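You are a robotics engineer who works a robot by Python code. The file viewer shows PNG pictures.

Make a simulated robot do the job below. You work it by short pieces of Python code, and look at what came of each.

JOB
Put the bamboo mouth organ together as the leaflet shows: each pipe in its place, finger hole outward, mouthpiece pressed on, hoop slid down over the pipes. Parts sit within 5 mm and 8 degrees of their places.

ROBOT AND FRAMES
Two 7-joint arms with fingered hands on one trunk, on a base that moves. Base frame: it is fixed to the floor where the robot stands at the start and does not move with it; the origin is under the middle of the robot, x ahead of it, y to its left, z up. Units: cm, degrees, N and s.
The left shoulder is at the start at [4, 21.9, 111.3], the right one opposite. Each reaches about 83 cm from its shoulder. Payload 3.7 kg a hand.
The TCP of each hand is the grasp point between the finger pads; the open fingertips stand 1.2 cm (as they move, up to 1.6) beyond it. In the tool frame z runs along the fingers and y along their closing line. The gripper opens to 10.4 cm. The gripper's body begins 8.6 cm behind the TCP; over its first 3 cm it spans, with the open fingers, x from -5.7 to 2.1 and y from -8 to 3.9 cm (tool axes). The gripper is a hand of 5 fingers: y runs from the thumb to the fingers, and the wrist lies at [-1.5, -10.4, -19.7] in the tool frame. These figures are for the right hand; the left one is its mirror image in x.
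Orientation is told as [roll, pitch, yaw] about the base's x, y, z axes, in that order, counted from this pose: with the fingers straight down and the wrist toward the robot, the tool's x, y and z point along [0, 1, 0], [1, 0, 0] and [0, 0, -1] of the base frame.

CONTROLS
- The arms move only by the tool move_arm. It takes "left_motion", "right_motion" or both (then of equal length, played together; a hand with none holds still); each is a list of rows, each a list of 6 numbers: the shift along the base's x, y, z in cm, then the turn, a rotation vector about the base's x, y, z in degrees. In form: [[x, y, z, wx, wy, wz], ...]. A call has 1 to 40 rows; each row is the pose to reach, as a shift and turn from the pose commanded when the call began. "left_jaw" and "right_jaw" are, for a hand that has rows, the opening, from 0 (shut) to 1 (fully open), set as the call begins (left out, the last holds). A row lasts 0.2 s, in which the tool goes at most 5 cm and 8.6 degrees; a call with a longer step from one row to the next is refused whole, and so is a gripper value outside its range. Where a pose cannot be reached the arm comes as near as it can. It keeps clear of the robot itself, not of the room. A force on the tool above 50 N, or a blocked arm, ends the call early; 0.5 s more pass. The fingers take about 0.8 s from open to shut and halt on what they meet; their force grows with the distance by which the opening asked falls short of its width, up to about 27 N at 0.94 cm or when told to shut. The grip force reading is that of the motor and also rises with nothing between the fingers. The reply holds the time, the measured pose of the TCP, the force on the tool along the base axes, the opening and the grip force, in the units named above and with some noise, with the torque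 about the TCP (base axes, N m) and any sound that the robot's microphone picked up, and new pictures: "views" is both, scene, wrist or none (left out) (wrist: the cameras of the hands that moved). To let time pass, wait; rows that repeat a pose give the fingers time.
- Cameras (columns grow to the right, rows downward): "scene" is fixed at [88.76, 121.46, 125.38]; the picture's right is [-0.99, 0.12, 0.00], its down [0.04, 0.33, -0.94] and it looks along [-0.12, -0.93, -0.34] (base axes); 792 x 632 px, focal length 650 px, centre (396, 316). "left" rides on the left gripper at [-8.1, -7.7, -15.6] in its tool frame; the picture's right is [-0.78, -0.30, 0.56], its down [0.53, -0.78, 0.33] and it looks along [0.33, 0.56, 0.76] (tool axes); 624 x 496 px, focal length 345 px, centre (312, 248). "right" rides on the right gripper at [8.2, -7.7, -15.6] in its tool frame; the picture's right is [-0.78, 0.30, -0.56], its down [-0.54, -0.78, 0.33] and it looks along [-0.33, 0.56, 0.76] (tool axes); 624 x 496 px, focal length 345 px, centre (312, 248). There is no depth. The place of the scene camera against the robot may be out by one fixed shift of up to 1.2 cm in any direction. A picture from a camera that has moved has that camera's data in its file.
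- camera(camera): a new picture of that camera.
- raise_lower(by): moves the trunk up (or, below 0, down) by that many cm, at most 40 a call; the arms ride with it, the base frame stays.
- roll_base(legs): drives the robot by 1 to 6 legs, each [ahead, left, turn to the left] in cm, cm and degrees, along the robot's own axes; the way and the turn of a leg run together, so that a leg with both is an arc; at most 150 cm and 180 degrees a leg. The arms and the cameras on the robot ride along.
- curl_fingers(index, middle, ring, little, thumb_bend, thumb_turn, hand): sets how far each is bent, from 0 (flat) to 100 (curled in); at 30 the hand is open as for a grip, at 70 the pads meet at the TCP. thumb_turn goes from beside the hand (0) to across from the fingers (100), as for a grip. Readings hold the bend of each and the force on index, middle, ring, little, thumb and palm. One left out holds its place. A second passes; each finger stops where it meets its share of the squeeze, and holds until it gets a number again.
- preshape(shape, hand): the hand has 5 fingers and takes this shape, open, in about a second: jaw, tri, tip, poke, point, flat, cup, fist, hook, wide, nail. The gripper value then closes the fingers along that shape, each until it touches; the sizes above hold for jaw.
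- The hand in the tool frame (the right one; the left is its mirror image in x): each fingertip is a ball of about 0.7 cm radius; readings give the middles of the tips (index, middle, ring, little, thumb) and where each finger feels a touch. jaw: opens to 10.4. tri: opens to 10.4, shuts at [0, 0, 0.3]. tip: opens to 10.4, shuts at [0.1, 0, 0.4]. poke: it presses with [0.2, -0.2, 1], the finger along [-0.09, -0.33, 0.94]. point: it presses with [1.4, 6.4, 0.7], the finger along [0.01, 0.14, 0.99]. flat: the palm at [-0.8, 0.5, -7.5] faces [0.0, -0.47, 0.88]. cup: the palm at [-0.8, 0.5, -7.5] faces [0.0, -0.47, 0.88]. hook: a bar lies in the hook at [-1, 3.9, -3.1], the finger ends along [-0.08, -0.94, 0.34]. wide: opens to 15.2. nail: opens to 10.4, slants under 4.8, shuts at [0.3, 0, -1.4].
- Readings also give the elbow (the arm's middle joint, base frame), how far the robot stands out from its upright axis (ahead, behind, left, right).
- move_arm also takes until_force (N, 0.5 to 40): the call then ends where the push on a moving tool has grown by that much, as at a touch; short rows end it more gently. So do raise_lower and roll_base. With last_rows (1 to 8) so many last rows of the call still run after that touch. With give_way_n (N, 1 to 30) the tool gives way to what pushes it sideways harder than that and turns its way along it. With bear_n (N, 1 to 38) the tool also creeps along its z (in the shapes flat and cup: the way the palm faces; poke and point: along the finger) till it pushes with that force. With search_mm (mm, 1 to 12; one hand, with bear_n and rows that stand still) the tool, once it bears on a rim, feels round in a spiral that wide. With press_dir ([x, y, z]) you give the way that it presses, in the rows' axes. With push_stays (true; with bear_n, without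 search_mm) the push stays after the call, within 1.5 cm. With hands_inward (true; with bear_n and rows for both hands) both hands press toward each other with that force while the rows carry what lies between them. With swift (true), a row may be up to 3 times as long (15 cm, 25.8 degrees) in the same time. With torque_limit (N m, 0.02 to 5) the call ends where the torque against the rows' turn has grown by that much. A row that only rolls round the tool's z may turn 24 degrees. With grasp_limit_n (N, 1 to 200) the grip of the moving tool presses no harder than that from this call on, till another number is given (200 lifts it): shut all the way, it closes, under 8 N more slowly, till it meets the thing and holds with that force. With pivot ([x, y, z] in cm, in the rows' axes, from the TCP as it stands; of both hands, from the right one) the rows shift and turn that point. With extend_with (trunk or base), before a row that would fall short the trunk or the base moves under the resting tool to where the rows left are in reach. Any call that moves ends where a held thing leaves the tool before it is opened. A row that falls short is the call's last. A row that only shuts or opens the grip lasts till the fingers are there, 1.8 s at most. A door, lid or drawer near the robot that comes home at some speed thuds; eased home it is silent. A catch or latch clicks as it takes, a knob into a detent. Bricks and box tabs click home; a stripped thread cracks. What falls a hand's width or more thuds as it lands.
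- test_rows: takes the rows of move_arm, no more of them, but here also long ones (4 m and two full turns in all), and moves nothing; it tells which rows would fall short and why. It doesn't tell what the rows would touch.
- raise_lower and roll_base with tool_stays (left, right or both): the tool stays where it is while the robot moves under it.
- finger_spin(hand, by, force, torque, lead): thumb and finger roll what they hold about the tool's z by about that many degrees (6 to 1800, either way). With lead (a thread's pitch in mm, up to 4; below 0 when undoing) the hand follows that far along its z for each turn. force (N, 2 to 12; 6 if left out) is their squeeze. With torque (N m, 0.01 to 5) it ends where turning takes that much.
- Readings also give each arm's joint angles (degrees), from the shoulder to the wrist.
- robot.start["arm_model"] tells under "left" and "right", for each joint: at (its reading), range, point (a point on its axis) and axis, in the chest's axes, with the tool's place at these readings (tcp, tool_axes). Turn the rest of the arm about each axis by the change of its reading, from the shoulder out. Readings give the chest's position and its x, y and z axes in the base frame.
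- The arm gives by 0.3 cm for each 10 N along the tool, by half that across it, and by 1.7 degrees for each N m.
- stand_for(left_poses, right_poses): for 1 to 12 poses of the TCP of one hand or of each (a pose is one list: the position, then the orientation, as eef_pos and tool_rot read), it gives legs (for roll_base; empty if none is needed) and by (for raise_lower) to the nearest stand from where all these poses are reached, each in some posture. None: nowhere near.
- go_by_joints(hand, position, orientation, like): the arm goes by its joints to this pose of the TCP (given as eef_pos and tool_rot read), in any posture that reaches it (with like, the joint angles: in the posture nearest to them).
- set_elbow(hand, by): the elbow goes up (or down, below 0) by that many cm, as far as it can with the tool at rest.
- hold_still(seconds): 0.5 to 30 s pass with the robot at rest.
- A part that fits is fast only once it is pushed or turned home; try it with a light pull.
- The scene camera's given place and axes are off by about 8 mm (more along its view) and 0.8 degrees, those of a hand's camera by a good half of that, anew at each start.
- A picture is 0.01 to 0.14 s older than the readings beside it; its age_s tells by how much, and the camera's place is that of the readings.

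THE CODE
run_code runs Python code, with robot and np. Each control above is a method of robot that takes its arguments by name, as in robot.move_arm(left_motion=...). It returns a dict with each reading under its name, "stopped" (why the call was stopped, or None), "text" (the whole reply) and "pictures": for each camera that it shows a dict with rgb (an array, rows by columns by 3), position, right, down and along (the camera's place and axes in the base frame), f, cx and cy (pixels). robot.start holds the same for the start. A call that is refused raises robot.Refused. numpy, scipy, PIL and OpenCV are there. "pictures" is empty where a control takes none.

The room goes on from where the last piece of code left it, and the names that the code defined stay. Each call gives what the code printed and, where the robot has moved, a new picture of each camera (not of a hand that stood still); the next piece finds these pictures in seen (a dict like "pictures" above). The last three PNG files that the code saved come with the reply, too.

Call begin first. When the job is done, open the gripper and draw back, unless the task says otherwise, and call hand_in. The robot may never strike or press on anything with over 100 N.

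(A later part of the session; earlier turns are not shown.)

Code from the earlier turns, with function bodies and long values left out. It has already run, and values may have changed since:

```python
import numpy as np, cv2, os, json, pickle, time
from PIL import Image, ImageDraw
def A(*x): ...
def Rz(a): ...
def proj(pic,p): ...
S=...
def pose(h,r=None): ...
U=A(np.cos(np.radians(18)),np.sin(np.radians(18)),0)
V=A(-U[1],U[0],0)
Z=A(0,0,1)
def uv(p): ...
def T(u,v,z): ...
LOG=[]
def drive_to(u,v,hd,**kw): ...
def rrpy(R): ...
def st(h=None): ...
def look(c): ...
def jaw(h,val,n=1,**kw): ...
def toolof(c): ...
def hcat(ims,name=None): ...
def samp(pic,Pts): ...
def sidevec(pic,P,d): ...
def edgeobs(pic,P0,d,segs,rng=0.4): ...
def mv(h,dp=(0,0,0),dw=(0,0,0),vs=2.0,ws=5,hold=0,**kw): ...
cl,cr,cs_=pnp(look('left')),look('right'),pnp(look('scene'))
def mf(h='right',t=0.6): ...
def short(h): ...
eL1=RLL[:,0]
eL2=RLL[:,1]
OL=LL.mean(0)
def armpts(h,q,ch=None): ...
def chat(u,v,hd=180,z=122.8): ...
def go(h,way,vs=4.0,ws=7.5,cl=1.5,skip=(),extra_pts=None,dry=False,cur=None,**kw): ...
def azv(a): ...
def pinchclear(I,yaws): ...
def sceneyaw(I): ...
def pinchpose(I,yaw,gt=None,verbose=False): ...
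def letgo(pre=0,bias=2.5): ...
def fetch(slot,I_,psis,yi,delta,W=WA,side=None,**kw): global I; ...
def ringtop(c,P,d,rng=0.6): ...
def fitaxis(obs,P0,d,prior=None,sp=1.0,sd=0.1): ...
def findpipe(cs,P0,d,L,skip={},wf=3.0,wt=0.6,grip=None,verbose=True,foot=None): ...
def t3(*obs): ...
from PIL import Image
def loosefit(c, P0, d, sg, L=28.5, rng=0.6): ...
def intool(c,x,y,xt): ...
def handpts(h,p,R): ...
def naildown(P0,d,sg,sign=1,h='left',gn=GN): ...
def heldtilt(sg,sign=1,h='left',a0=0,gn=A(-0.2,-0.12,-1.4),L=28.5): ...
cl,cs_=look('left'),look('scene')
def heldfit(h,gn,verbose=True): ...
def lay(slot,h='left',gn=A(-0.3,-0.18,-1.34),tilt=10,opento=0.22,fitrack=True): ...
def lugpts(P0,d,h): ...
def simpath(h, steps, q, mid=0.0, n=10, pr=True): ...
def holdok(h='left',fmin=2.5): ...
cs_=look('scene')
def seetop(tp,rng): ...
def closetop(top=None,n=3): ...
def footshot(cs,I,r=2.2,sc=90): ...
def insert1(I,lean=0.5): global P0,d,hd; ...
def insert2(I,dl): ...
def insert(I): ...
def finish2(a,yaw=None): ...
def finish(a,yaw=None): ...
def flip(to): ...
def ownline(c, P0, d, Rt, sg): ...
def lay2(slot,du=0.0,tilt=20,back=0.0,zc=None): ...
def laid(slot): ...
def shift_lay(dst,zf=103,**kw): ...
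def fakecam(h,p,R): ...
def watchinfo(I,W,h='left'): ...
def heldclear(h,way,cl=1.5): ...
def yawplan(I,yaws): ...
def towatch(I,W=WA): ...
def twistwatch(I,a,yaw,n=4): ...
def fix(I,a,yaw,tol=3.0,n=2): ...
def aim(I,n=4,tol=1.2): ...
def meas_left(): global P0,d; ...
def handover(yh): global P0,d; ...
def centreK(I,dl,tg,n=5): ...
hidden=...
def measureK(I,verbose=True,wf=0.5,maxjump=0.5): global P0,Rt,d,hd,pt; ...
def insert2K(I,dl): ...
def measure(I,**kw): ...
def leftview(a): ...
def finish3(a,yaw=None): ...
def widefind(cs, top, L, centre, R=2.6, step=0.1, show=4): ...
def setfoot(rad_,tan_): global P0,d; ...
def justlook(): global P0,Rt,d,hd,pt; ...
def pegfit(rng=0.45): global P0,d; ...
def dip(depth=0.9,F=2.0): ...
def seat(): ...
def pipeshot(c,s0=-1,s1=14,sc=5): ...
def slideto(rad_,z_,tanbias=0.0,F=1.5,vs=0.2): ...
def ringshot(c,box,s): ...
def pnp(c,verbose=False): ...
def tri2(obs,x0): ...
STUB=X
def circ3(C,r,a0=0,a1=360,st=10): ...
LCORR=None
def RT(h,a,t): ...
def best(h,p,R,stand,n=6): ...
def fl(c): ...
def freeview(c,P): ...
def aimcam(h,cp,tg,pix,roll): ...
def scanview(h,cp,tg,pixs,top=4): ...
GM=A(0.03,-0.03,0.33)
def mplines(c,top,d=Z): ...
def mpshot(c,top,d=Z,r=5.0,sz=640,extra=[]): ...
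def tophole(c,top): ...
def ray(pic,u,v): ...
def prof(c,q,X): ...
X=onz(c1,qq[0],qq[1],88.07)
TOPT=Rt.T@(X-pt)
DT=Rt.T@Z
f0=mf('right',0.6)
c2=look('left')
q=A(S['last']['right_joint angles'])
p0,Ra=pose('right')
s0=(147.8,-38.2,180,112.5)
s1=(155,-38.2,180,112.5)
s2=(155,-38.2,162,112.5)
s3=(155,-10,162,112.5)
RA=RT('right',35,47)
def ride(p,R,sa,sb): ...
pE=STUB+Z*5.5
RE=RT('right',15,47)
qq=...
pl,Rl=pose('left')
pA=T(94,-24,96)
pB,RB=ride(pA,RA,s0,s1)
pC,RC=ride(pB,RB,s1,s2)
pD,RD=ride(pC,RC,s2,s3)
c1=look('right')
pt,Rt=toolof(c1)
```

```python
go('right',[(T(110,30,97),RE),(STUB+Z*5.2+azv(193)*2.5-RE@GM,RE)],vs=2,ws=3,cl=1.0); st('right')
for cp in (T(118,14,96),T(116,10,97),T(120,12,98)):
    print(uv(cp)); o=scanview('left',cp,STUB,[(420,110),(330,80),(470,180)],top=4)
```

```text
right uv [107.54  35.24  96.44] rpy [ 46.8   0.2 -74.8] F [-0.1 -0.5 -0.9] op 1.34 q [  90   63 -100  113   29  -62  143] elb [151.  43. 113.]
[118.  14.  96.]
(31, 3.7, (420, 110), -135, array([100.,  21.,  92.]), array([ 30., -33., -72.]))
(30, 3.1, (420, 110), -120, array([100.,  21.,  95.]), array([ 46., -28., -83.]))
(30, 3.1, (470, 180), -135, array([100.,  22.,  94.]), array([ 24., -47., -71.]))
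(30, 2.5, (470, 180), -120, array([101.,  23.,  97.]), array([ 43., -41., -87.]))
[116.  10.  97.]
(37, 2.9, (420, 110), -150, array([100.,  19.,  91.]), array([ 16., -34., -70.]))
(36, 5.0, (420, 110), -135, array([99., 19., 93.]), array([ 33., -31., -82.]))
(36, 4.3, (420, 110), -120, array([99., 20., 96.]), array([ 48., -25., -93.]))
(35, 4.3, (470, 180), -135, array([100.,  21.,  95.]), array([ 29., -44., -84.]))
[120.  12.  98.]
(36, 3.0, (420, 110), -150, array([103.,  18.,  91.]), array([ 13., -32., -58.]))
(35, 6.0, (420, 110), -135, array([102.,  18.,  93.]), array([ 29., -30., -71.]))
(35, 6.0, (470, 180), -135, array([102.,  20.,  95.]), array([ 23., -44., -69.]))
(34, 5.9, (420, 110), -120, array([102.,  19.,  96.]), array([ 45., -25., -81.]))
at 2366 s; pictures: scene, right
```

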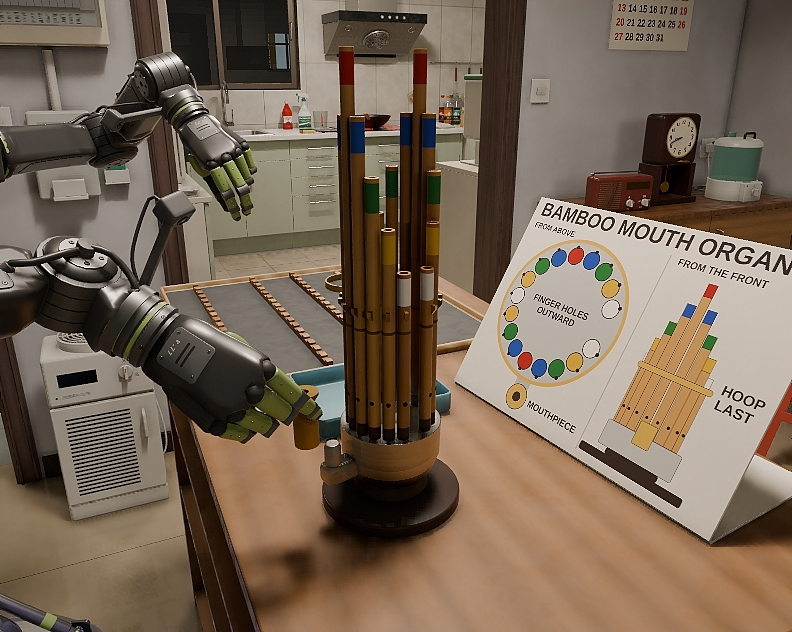

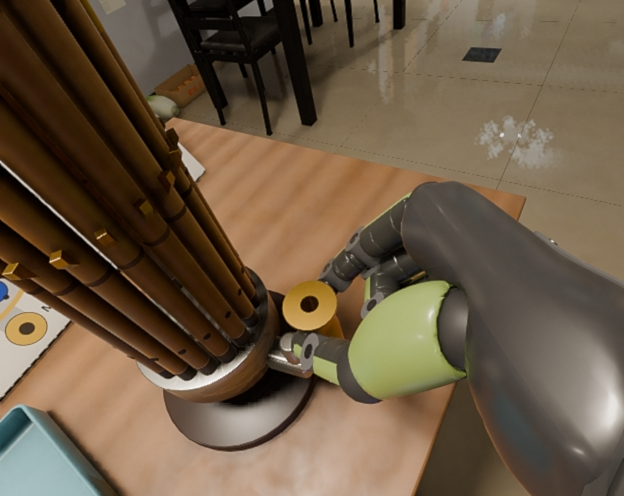

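```python
p,R=aimcam('left',T(121,13,96.5),STUB,(420,110),-133); print(uv(p),rrpy(R),uv(p+R@A(1.5,-10.4,-19.7)))
go('left',[(p-V*12+Z*4,R),(p,R)],vs=3,ws=6); st('left'); mf('left',0.5)
def stublines(): return [circ3(STUB,0.62),circ3(STUB-Z*0.4,0.8),circ3(STUB-Z*2.2,0.8)]
def mpviews(top=None,d_=None,r=5.5):
    global cl,cr,cs_,pt,Rt
    cl,cr,cs_=look('left'),look('right'),look('scene'); pt,Rt=toolof(cr)
    if LCORR is not None: cl=dict(cl,position=cl['position']+LCORR)
    if top is None: top=pt+Rt@TOPT; d_=Rt@DT
    b=top-5.5*d_; print('model bottom-stub',uv(b-STUB).round(2),'tilt',(uv(d_)[:2]*57.3).round(1),short('right'))
    hcat([mpshot(c,top,d_,r=r,sz=760,extra=stublines()) for c in (cl,cs_)],'a.png')
mpviews()
```

```text
[102.5   18.32  92.63] [ 29.99 -32.76 -67.91] [117.33   4.5  101.98]
left uv [102.44  18.41  92.52] rpy [ 29.9 -32.5 -67.7] F [ 0.4 -0.2 -0.3] op 3.54 q [ 59  10 -74  93  -4 -56  40] elb [117. -24.  98.]
model bottom-stub [2.89 0.66 1.1 ] tilt [-0.2  0.1] op 1.54 gf 6.2 ff [5.9, 5.9] [[0.1, 1.42, 0.36], [0.13, -1.68, 0.27]]
at 2371 s; pictures: scene, left, a.png
```

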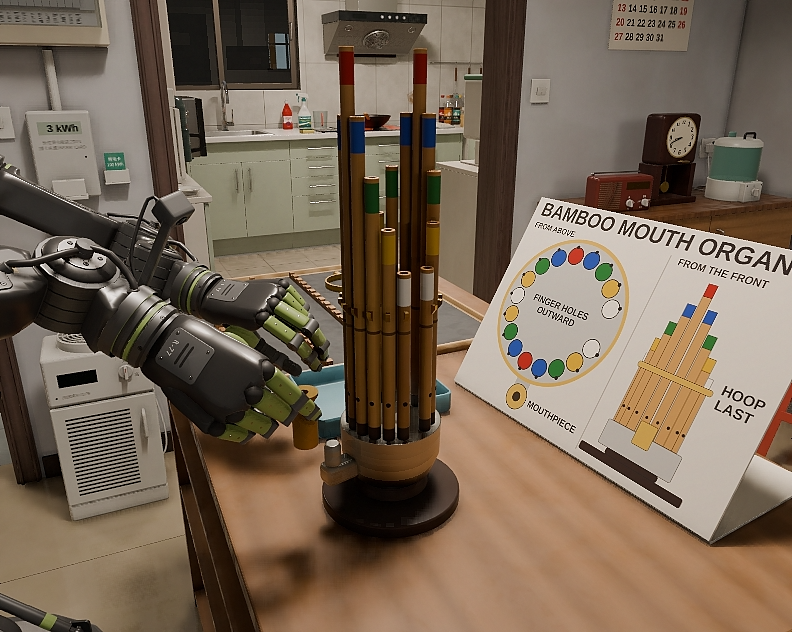

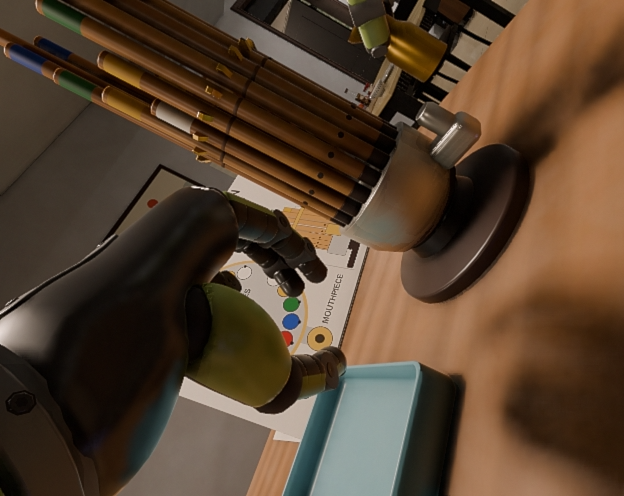

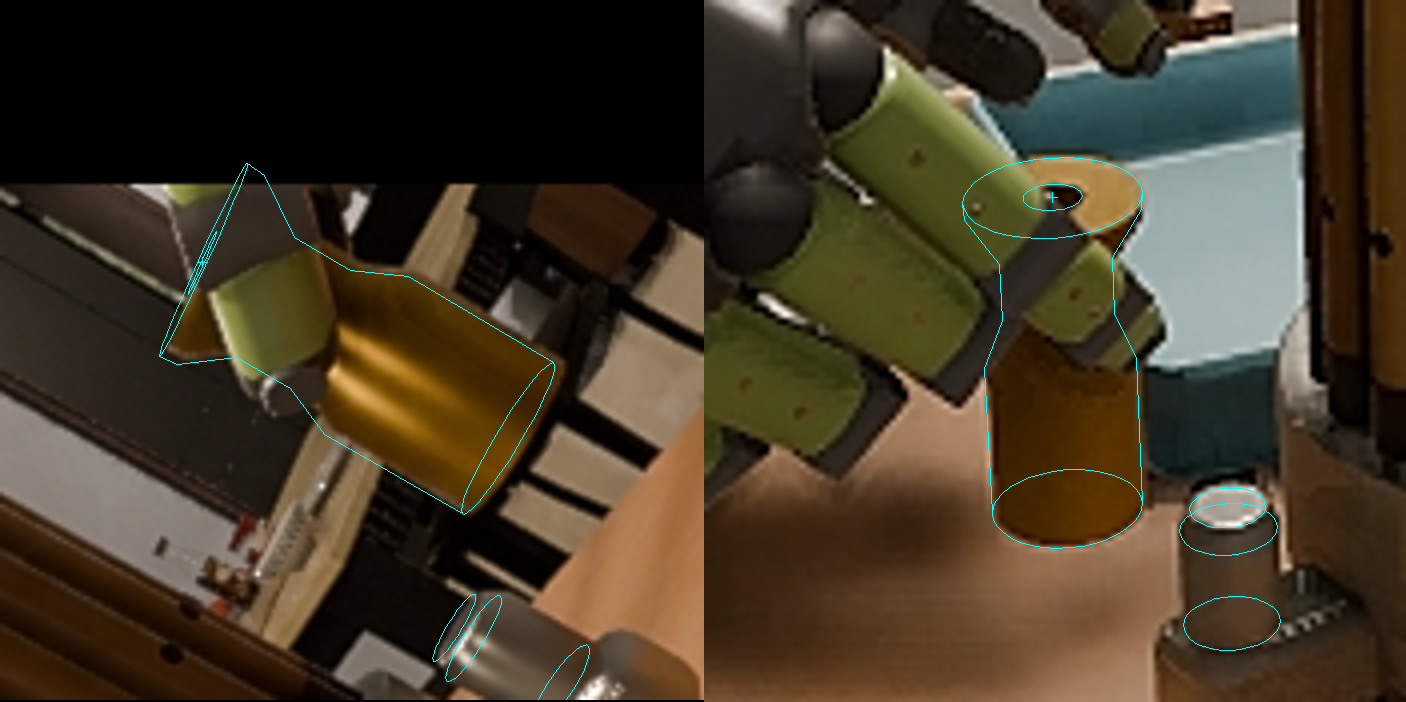

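```python
def sideim(c,C,z0=-3.0,z1=7.0,w=2.5,s=80,marks=()):
    n=sidevec(c,C,Z); n=n if n@np.cross(C-c['position'],Z)>0 else -n
    zz=np.arange(z1,z0,-1/s); xx=np.arange(-w,w,1/s)
    im=np.nan_to_num(samp(c,C+zz[:,None,None]*Z+xx[None,:,None]*n)); im=(255*(im/255).clip(0,1)**0.7).astype(np.uint8)
    I_=Image.fromarray(im); dr=ImageDraw.Draw(I_)
    for x,a,b in marks: dr.line([((x+w)*s,(z1-a)*s),((x+w)*s,(z1-b)*s)],fill=(0,255,255))
    for z in range(int(np.ceil(z0)),int(z1)+1): dr.line([(0,(z1-z)*s),(12,(z1-z)*s)],fill=(255,255,0)); dr.text((14,(z1-z)*s-5),str(z),fill=(255,255,0))
    return I_,n
def mpside(z0=-3,z1=7):
    global cl,cr,cs_,pt,Rt
    mf('right',0.5); cl,cr,cs_=look('left'),look('right'),look('scene'); pt,Rt=toolof(cr)
    top=pt+Rt@TOPT; d_=Rt@DT; b=top-5.5*d_; print('model bottom-stub',uv(b-STUB).round(2),'tilt',(uv(d_)[:2]*57.3).round(1),short('right'),'top px',(tophole(cr,top)-proj(cr,top)).round(1))
    ims=[]
    for c in (cl,cs_):
        im,n=sideim(c,STUB,z0,z1,marks=[(-0.8,-2.2,-0.5),(0.8,-2.2,-0.5),(-1.18,0.5,2.5),(1.18,0.5,2.5)]); ims.append(im)
        o1=edgeobs(c,STUB,Z,[(-1.3,-0.5,0.8)],0.35); h0=(b-STUB)[2]; o2=edgeobs(c,STUB,Z,[(h0+0.3,h0+1.1,1.19),(h0+1.1,h0+2.0,1.19)],0.45)
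        print(c['cam'],'n',uv(n).round(2),'stub',[(round(float(o['c']*(o['n']@n)),2),round(o['w'],2),round(o['q'],1)) for o in o1],'sleeve',[(round(float(o['c']*(o['n']@n)),2),round(o['w'],2),round(o['q'],1)) for o in o2])
    hcat(ims,'a.png')
_hidden0=hidden
def hidden(*a,**k): return False
b=pt+Rt@(TOPT-5.5*DT)
r=mv('right',(STUB-b)*A(1,1,0),vs=0.5,until_force=2,hold=1); mv('right',Z*(0.45-(b-STUB)[2]),vs=0.25,until_force=2,hold=1); mpside()
```

```text
model bottom-stub [-0.16 -0.28  0.49] tilt [-0.1  0.1] op 1.43 gf 5.9 ff [5.6, 5.7] [[0.1, 1.42, 0.36], [-0.02, -1.56, 0.32]] top px [-2.1 -3.5]
left n [ 0.79  0.61 -0.  ] stub [] sleeve [(-0.1, np.float64(2.27), 5.3), (-0.1, np.float64(2.27), 3.8)]
scene n [-0.95  0.32 -0.  ] stub [(0.01, np.float64(1.64), 5.4)] sleeve [(0.22, np.float64(2.24), 3.4), (0.09, np.float64(2.25), 4.7)]
at 2375 s; pictures: scene, right, a.png
```

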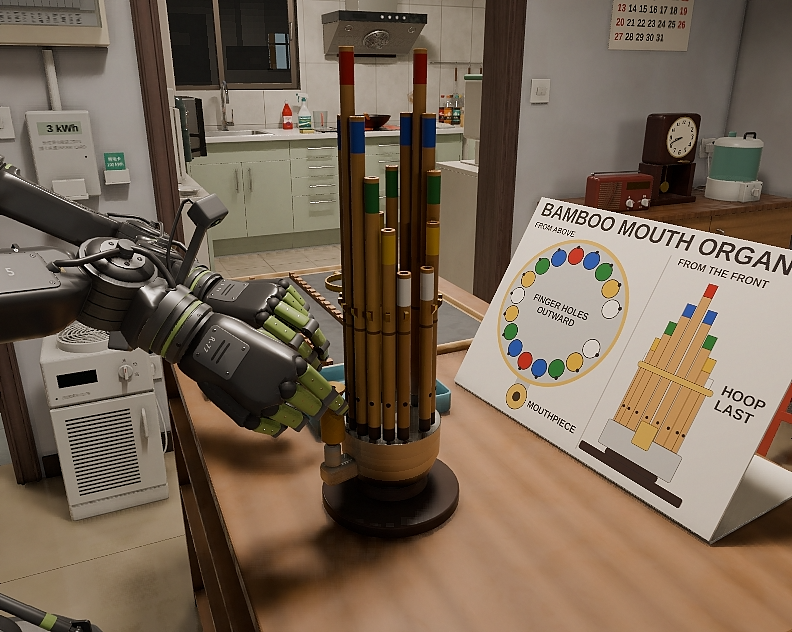

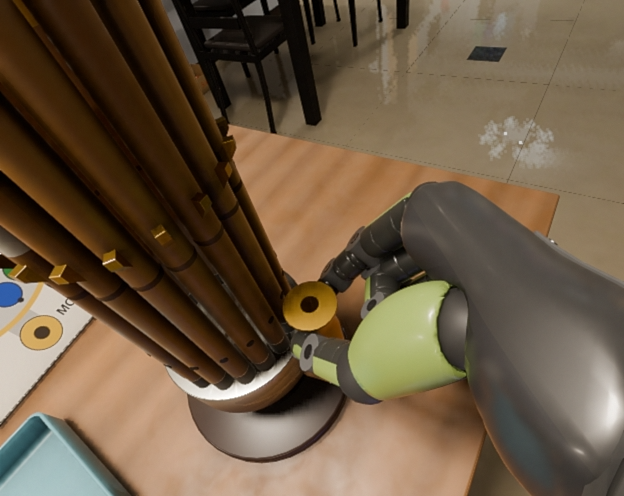

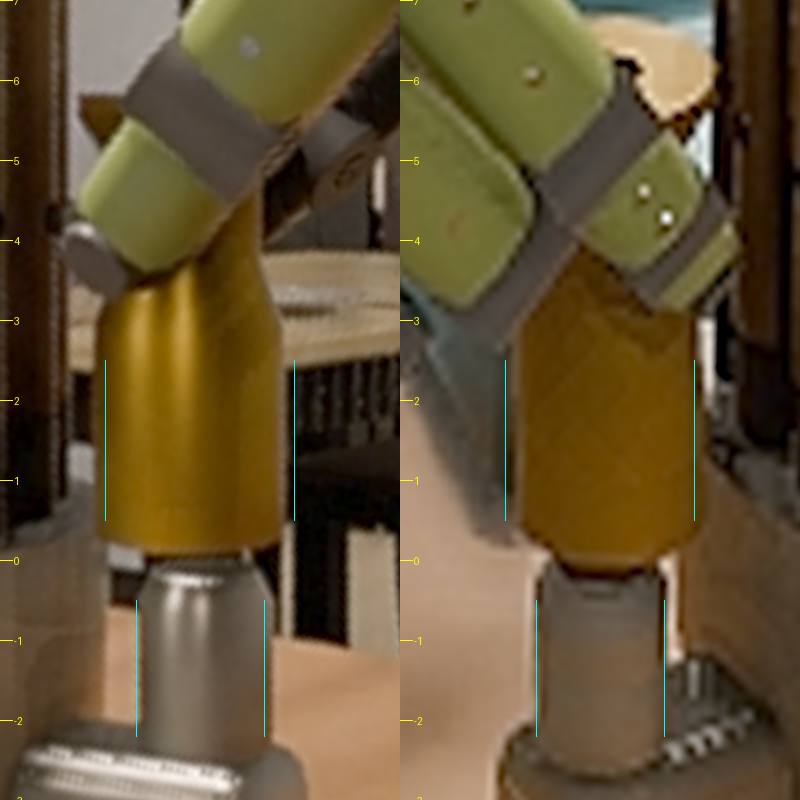

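```python
mv('right',U*0.19+V*0.09-Z*0.1,hold=2); mpside()
```

```text
model bottom-stub [-0.01 -0.26  0.43] tilt [-0.1  0.1] op 1.41 gf 5.9 ff [5.4, 5.5] [[-0.01, 1.4, 0.42], [-0.03, -1.51, 0.36]] top px [-1.4 -5. ]
left n [ 0.79  0.61 -0.  ] stub [] sleeve [(0.04, np.float64(2.39), 5.9), (0.05, np.float64(2.39), 4.4)]
scene n [-0.95  0.32 -0.  ] stub [(0.01, np.float64(1.64), 5.5)] sleeve [(0.01, np.float64(2.26), 3.3), (-0.1, np.float64(2.27), 4.8)]
at 2376 s; pictures: scene, a.png
```

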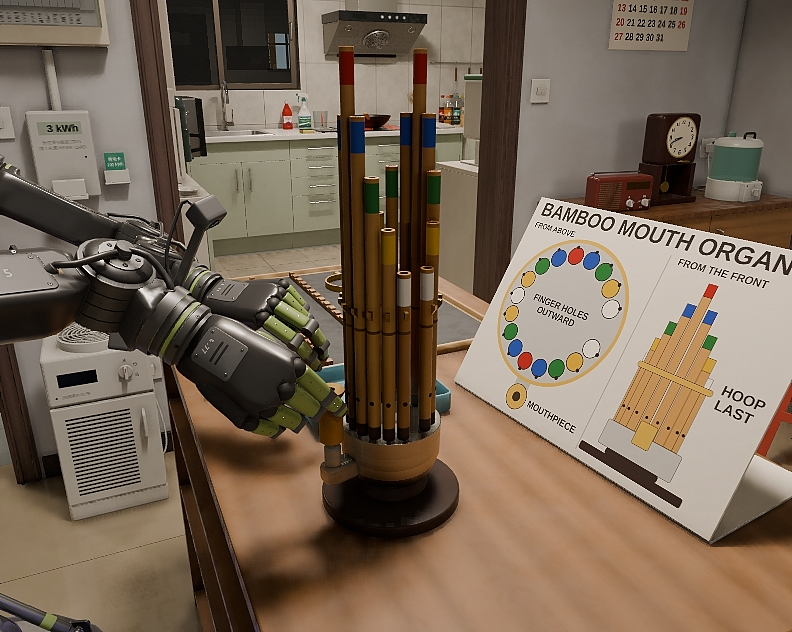

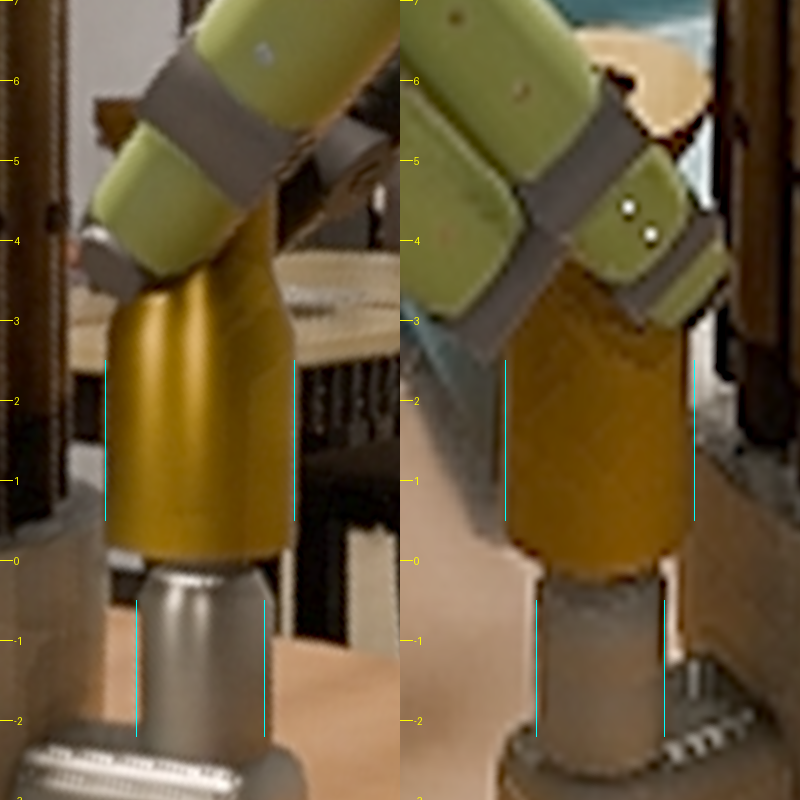

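```python
f0=mf('right',0.6); z0=pose('right')[0][2]
r=mv('right',-Z*1.6,vs=0.12,until_force=4,hold=1); print('dz',pose('right')[0][2]-z0,'F',mf('right',0.6)-f0); mpside()
```

```text
dz -1.3499999999999943 F [-0.32  0.15  4.08]
model bottom-stub [ 0.1  -0.16 -0.98] tilt [-0. -0.] op 1.42 gf 5.7 ff [6.0, 5.8] [[-0.01, 1.4, 0.42], [0.03, -1.6, 0.27]] top px [-0.6 -3.2]
left n [ 0.79  0.61 -0.  ] stub [(-0.26, np.float64(1.52), 1.4)] sleeve [(0.14, np.float64(2.41), 5.3), (0.16, np.float64(2.4), 6.2)]
scene n [-0.95  0.32 -0.  ] stub [(-0.28, np.float64(1.78), 1.4)] sleeve [(-0.01, np.float64(2.32), 4.9), (-0.02, np.float64(2.31), 4.0)]
at 2381 s; pictures: scene, right, a.png
```

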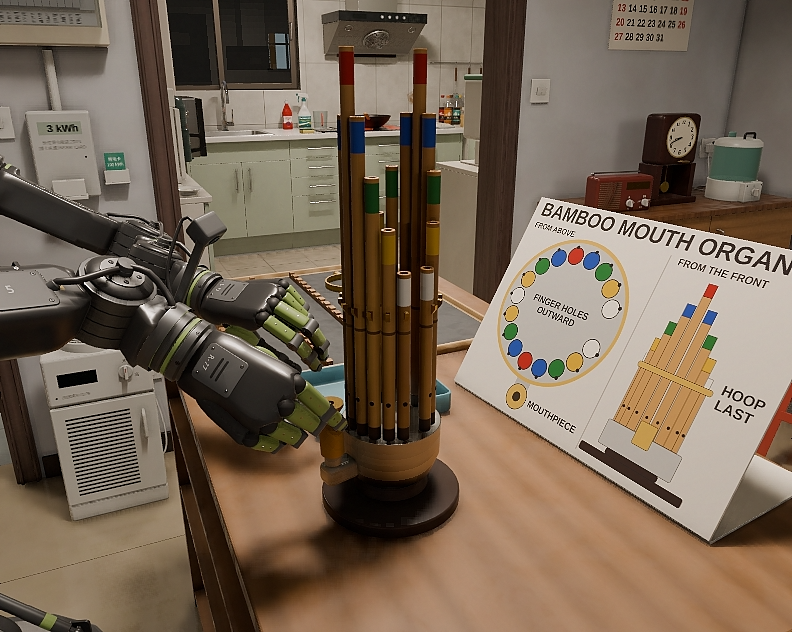

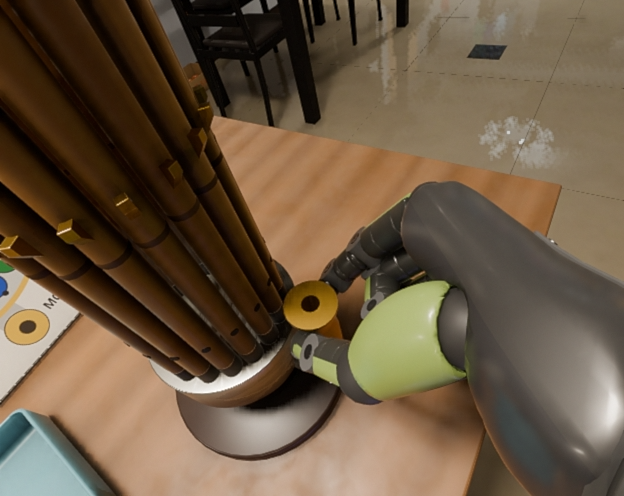

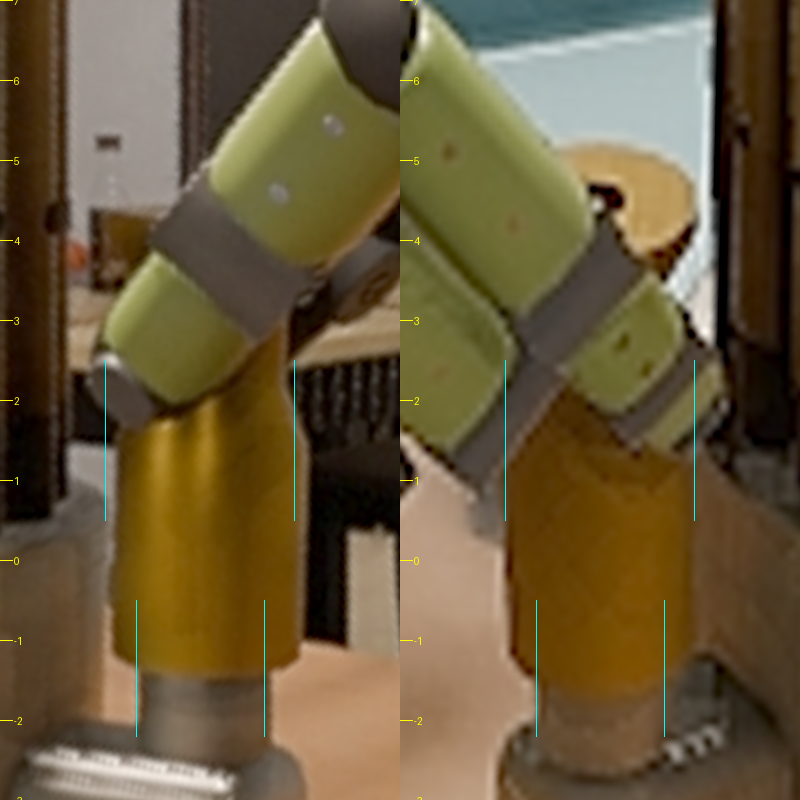

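```python
jaw('right',0,n=3,grasp_limit_n=16); print(short('right'),mf('right',0.5)-f0)
for k in range(3):
    r=mv('right',-Z*0.3,vs=0.1,until_force=10,hold=1); F=mf('right',0.6)-f0
    print('dz %.2f'%(pose('right')[0][2]-z0),'F',F,short('right'),r.get('sound'),[l for l in r['text'].split('\n') if 'sound' in l or 'heard' in l])
    if F[2]>14 or r['stopped']: break
mpside()
```

```text
op 1.41 gf 16.2 ff [14.8, 15.1] [[0.09, 1.28, 0.37], [0.01, -1.46, 0.33]] [ 0.12 -0.55  3.72]
dz -1.85 F [ 0.08 -0.61  2.85] op 1.37 gf 15.7 ff [14.5, 15.3] [[0.09, 1.28, 0.37], [0.01, -1.46, 0.33]] None []
dz -1.85 F [0.17 0.07 3.78] op 1.36 gf 15.7 ff [15.5, 15.7] [[0.09, 1.28, 0.37], [0.12, -1.49, 0.33]] None []
dz -1.98 F [-0.43  0.59  6.22] op 1.36 gf 16.3 ff [16.2, 15.8] [[0.09, 1.28, 0.37], [0.12, -1.49, 0.33]] None []
model bottom-stub [-0.01 -0.08 -1.67] tilt [ 0. -0.] op 1.36 gf 16.2 ff [16.1, 15.7] [[0.09, 1.28, 0.37], [0.12, -1.49, 0.33]] top px [-4.1 -4.9]
left n [ 0.79  0.61 -0.  ] stub [(0.34, np.float64(1.63), 1.9)] sleeve [(0.02, np.float64(2.3), 4.0), (0.06, np.float64(2.4), 5.6)]
scene n [-0.95  0.32 -0.  ] stub [(-0.34, np.float64(1.46), 1.5)] sleeve [(0.04, np.float64(2.29), 4.7), (0.01, np.float64(2.31), 4.5)]
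at 2388 s; pictures: scene, right, a.png
```

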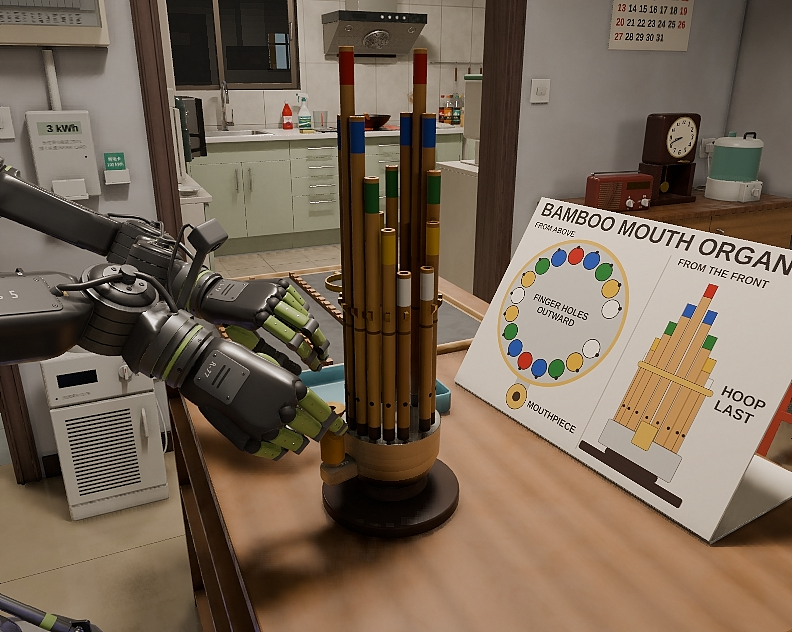

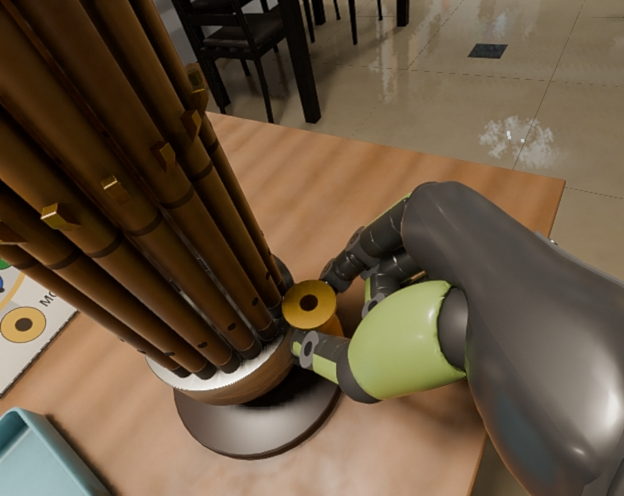

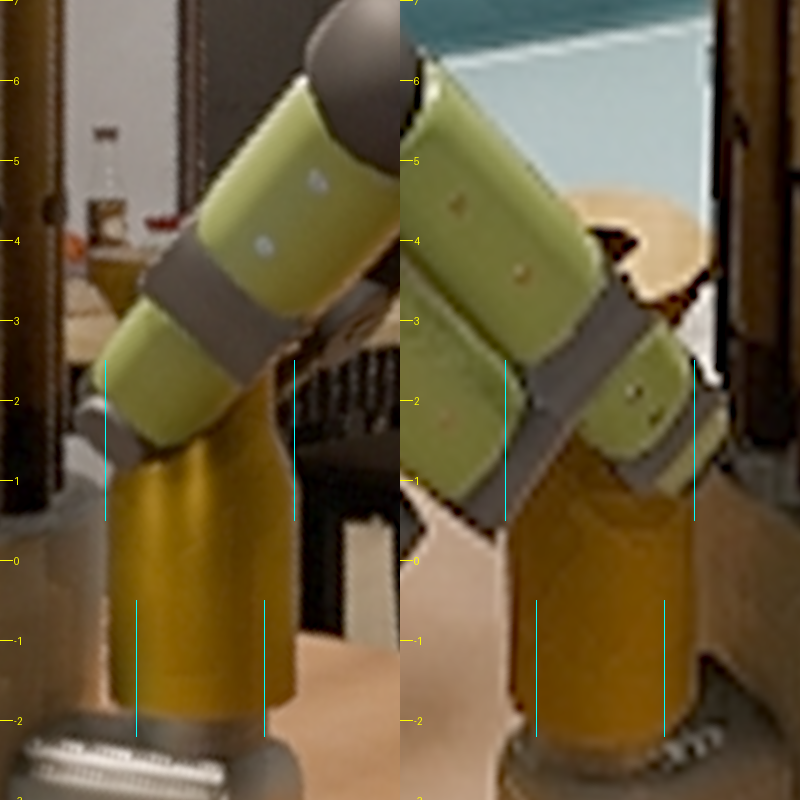

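```python
for k in range(4):
    r=mv('right',-Z*0.25,vs=0.09,until_force=10,hold=1); F=mf('right',0.6)-f0
    print('dz %.2f'%(pose('right')[0][2]-z0),'F',F,short('right'),[l for l in r['text'].split('\n') if 'sound' in l or 'heard' in l])
    if F[2]>13 or r['stopped']: break
mpside()
```

```text
dz -2.11 F [0.04 0.67 9.05] op 1.37 gf 15.9 ff [16.4, 16.1] [[0.09, 1.28, 0.37], [0.12, -1.49, 0.33]] []
dz -2.31 F [ 0.12  1.   10.74] op 1.39 gf 15.8 ff [16.8, 16.4] [[0.09, 1.28, 0.37], [0.23, -1.46, 0.25]] []
dz -2.68 F [-0.59  0.7   9.73] op 1.38 gf 16.1 ff [16.7, 16.1] [[0.09, 1.28, 0.37], [0.04, -1.55, 0.27]] ['heard: snap']
dz -2.70 F [-0.29  0.38 10.95] op 1.39 gf 16.4 ff [17.2, 16.5] [[0.09, 1.28, 0.37], [0.13, -1.44, 0.32]] []
model bottom-stub [ 0.02 -0.03 -2.31] tilt [ 0.4 -0.1] op 1.39 gf 16.7 ff [17.1, 16.5] [[0.09, 1.28, 0.37], [0.13, -1.44, 0.32]] top px [-4.6 -6.2]
left n [ 0.79  0.61 -0.  ] stub [(0.34, np.float64(1.5), 1.7)] sleeve [(0.02, np.float64(2.32), 5.0), (0.06, np.float64(2.28), 4.4)]
scene n [-0.95  0.32 -0.  ] stub [(-0.33, np.float64(1.47), 1.9)] sleeve [(0.04, np.float64(2.25), 5.3), (0.04, np.float64(2.31), 4.6)]
at 2395 s; pictures: scene, right, a.png
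```

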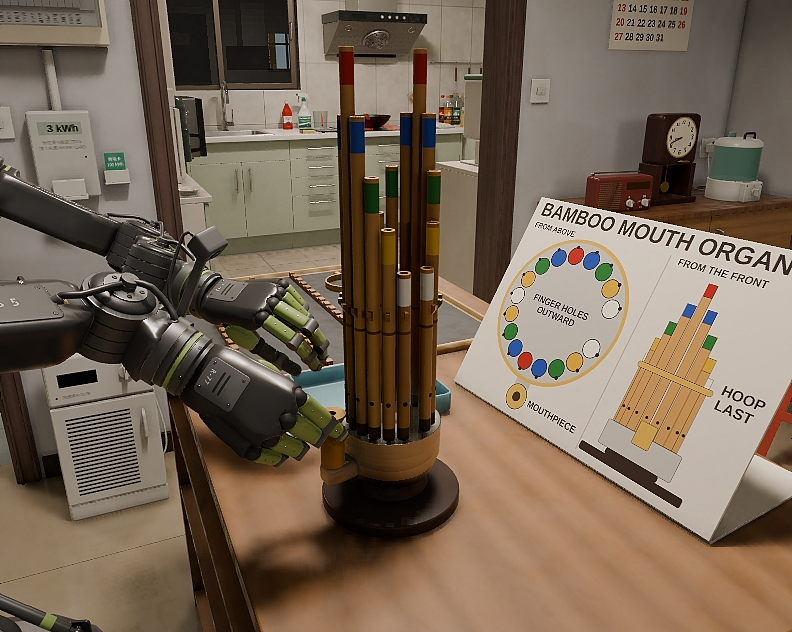

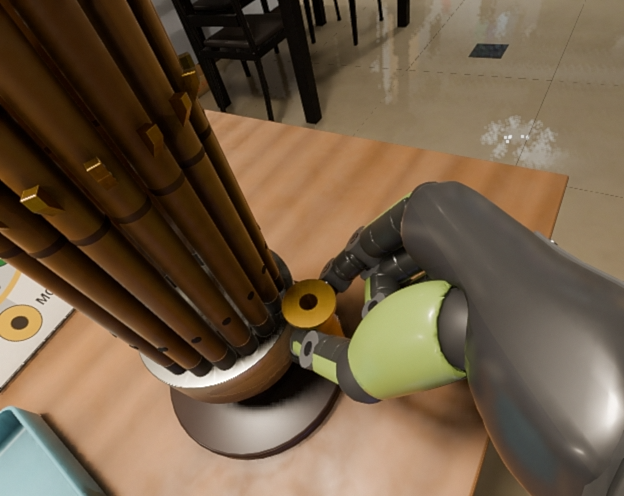

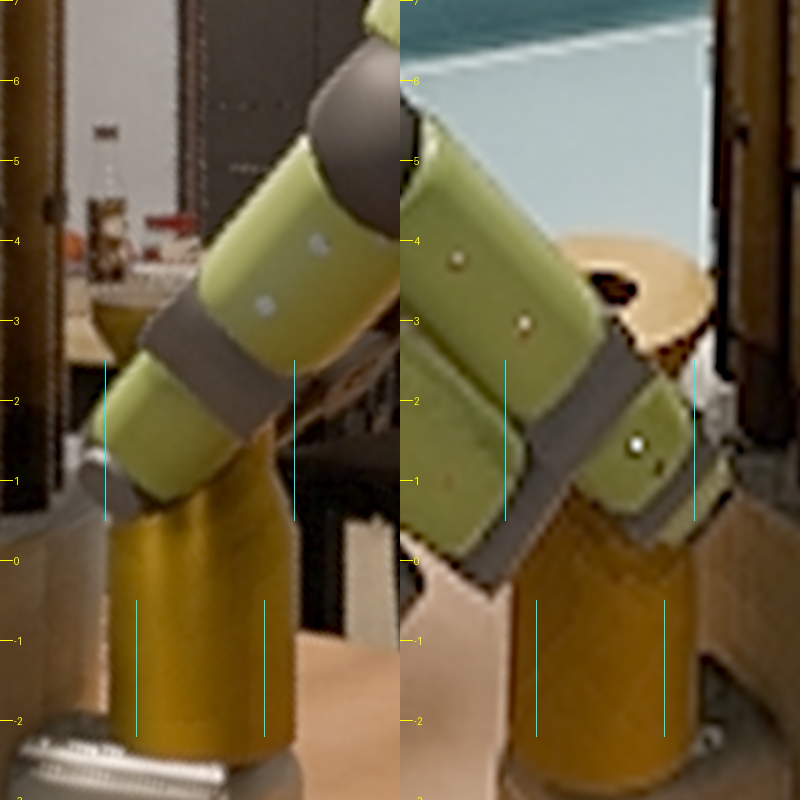

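```python
for k in range(8):
    r=mv('right',Z*0.15,hold=1); F=mf('right',0.6)-f0
    print('dz %.2f'%(pose('right')[0][2]-z0),'F',F,[l for l in r['text'].split('\n') if 'heard' in l])
    if F[2]<-2.6: break
mpside()
```

```text
dz -2.69 F [-0.57  0.38 10.18] []
dz -2.68 F [-1.48  0.62  8.96] []
dz -2.65 F [-1.55  0.56  5.5 ] []
dz -2.63 F [-2.43  0.2   4.42] []
dz -2.60 F [-2.63  0.06  2.98] []
dz -2.58 F [-3.4   0.55  2.17] []
dz -2.55 F [-3.29  0.09  0.12] []
dz -2.38 F [-3.53  0.21 -2.55] []
model bottom-stub [ 0.11 -0.21 -2.06] tilt [-0.4  0.1] op 1.28 gf 15.4 ff [15.2, 13.1] [[0.09, 1.28, 0.37], [-0.06, -1.36, 0.23]] top px [-2.5 -4.4]
left n [ 0.79  0.61 -0.  ] stub [(-0.28, np.float64(1.47), 1.6)] sleeve [(0.09, np.float64(2.32), 4.9), (0.14, np.float64(2.41), 5.2)]
scene n [-0.95  0.32 -0.  ] stub [] sleeve [(0.04, np.float64(2.26), 4.7), (-0.02, np.float64(2.32), 4.9)]
at 2404 s; pictures: scene, a.png
```

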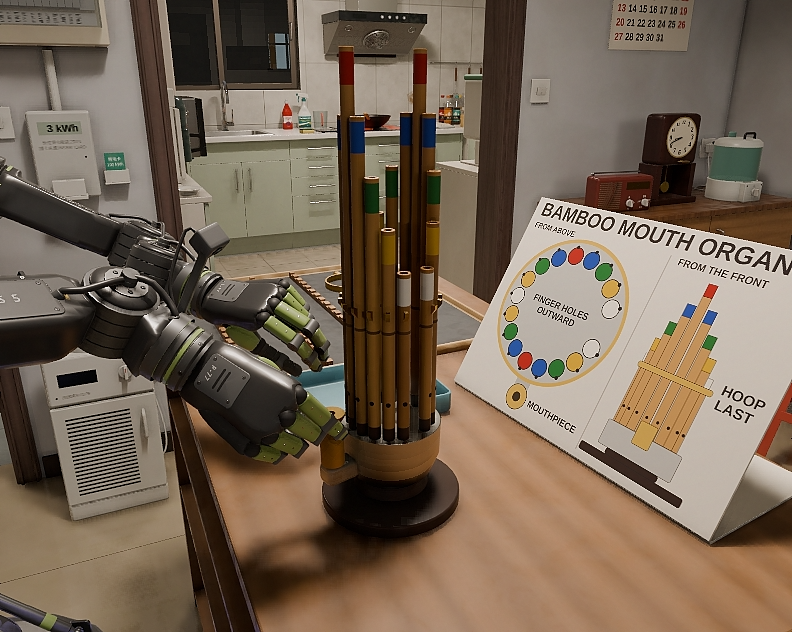

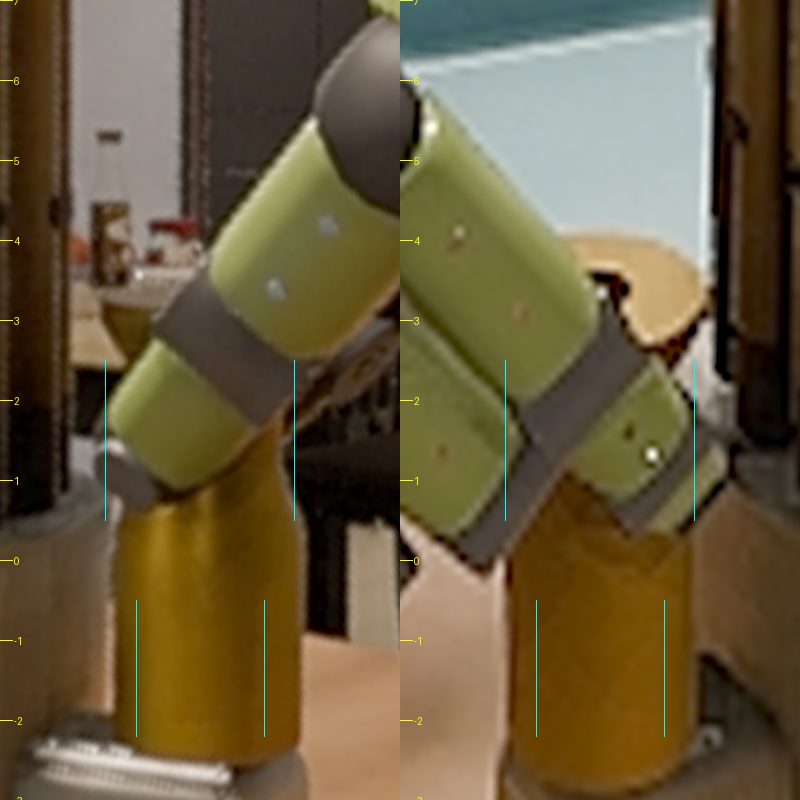

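```python
r=mv('right',-Z*0.75,vs=0.12,until_force=12,hold=1); print(mf('right',0.6)-f0,[l for l in r['text'].split('\n') if 'heard' in l])
r=mv('right',Z*0.3,vs=0.12,hold=1); print(mf('right',0.6)-f0)
jaw('right',0,n=3,grasp_limit_n=4); print(mf('right',0.6)-f0)
jaw('right',0.36,n=3); print(short('right'),mf('right',0.5)-f0)
pt,Rt=pose('right'); r=mv('right',azv(193)*3.5+Z*1.0,vs=0.5,until_force=3); r=mv('right',azv(193)*5+Z*4,vs=1.5); MPTOP=94.7
mf('right',0.5); cl,cs_=look('left'),look('scene')
hcat([sideim(c,STUB,-4,5,marks=[(-1.18,-2.2,0.4),(1.18,-2.2,0.4),(0,3.0,3.3)])[0] for c in (cl,cs_)],'a.png')
```

```text
[-0.19  0.74  5.73] []
[-0.49  0.04  2.81]
[-0.37  0.78  3.25]
op 3.88 gf 0.1 ff [0.0, 0.1] [[0.08, 2.58, 0.46], [0.08, -2.7, 0.24]] [-0.86 -0.31  0.71]
at 2416 s; pictures: scene, right, a.png
```

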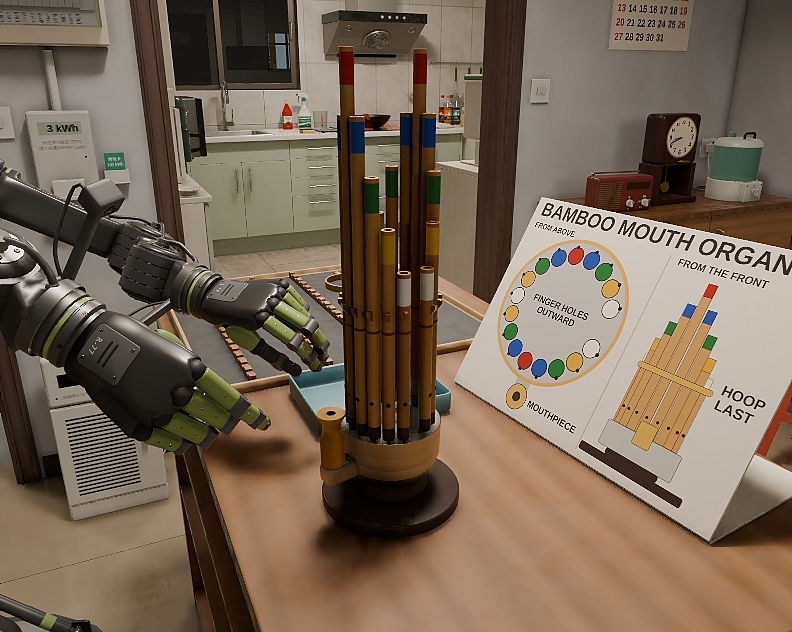

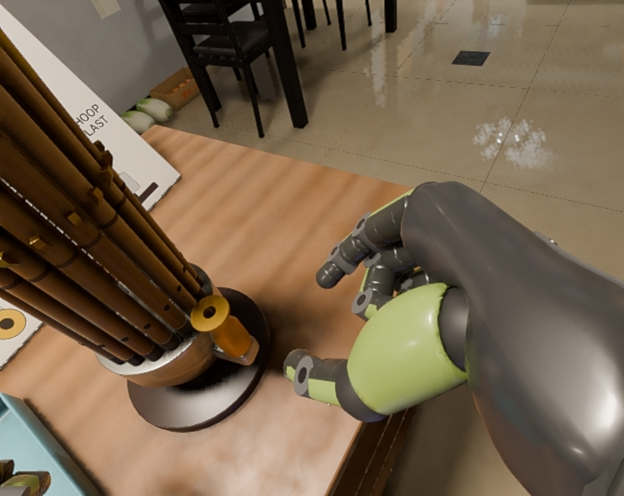

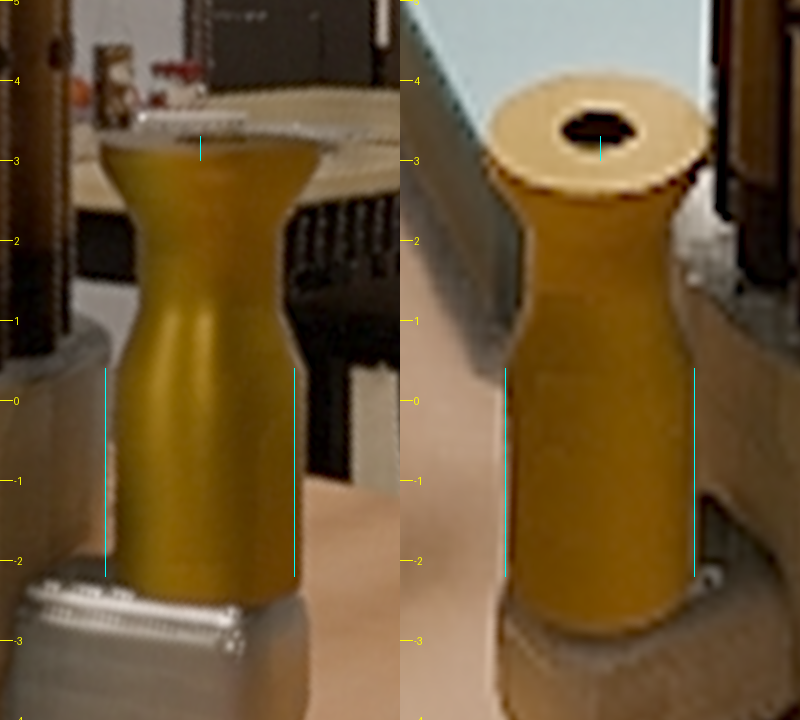

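```python
hidden=_hidden0
sc=look('scene')
def leafim(c,s=22):
    a=np.arange(-13,33,1/s); b=np.arange(18,-17,-1/s)
    return Image.fromarray(np.nan_to_num(samp(c,OL+a[None,:,None]*eL1+b[:,None,None]*eL2)).clip(0,255).astype(np.uint8))
# pick the logged picture that sees the front drawing largest
bestc=[]
for i,c in enumerate(LOG):
    if c['cam']=='scene': continue
    Ps=[OL+a*eL1+b*eL2 for a in (14,28) for b in (-10,8)]
    if min((P-c['position'])@c['along'] for P in Ps)<5: continue
    qs=np.array([proj(c,P) for P in Ps])
    if qs.min()<0 or qs[:,0].max()>624 or qs[:,1].max()>496: continue
    if any(q[1]>175 and (q[0]<350 if c['cam']=='left' else q[0]>285) for q in qs): continue
    bestc.append((abs(np.cross(np.r_[qs[1]-qs[0],0],np.r_[qs[2]-qs[0],0])[2]),i))
bestc.sort(reverse=True); print(bestc[:5])
hcat([leafim(LOG[bestc[0][1]],20),leafim(sc,20)],'a.png')
```

```text
[(np.float64(17684.73527045994), 164), (np.float64(11558.340263785201), 18), (np.float64(9457.562251939617), 486), (np.float64(9119.818954669969), 1204), (np.float64(9062.246054350475), 328)]
at 2416 s; pictures: a.png
```

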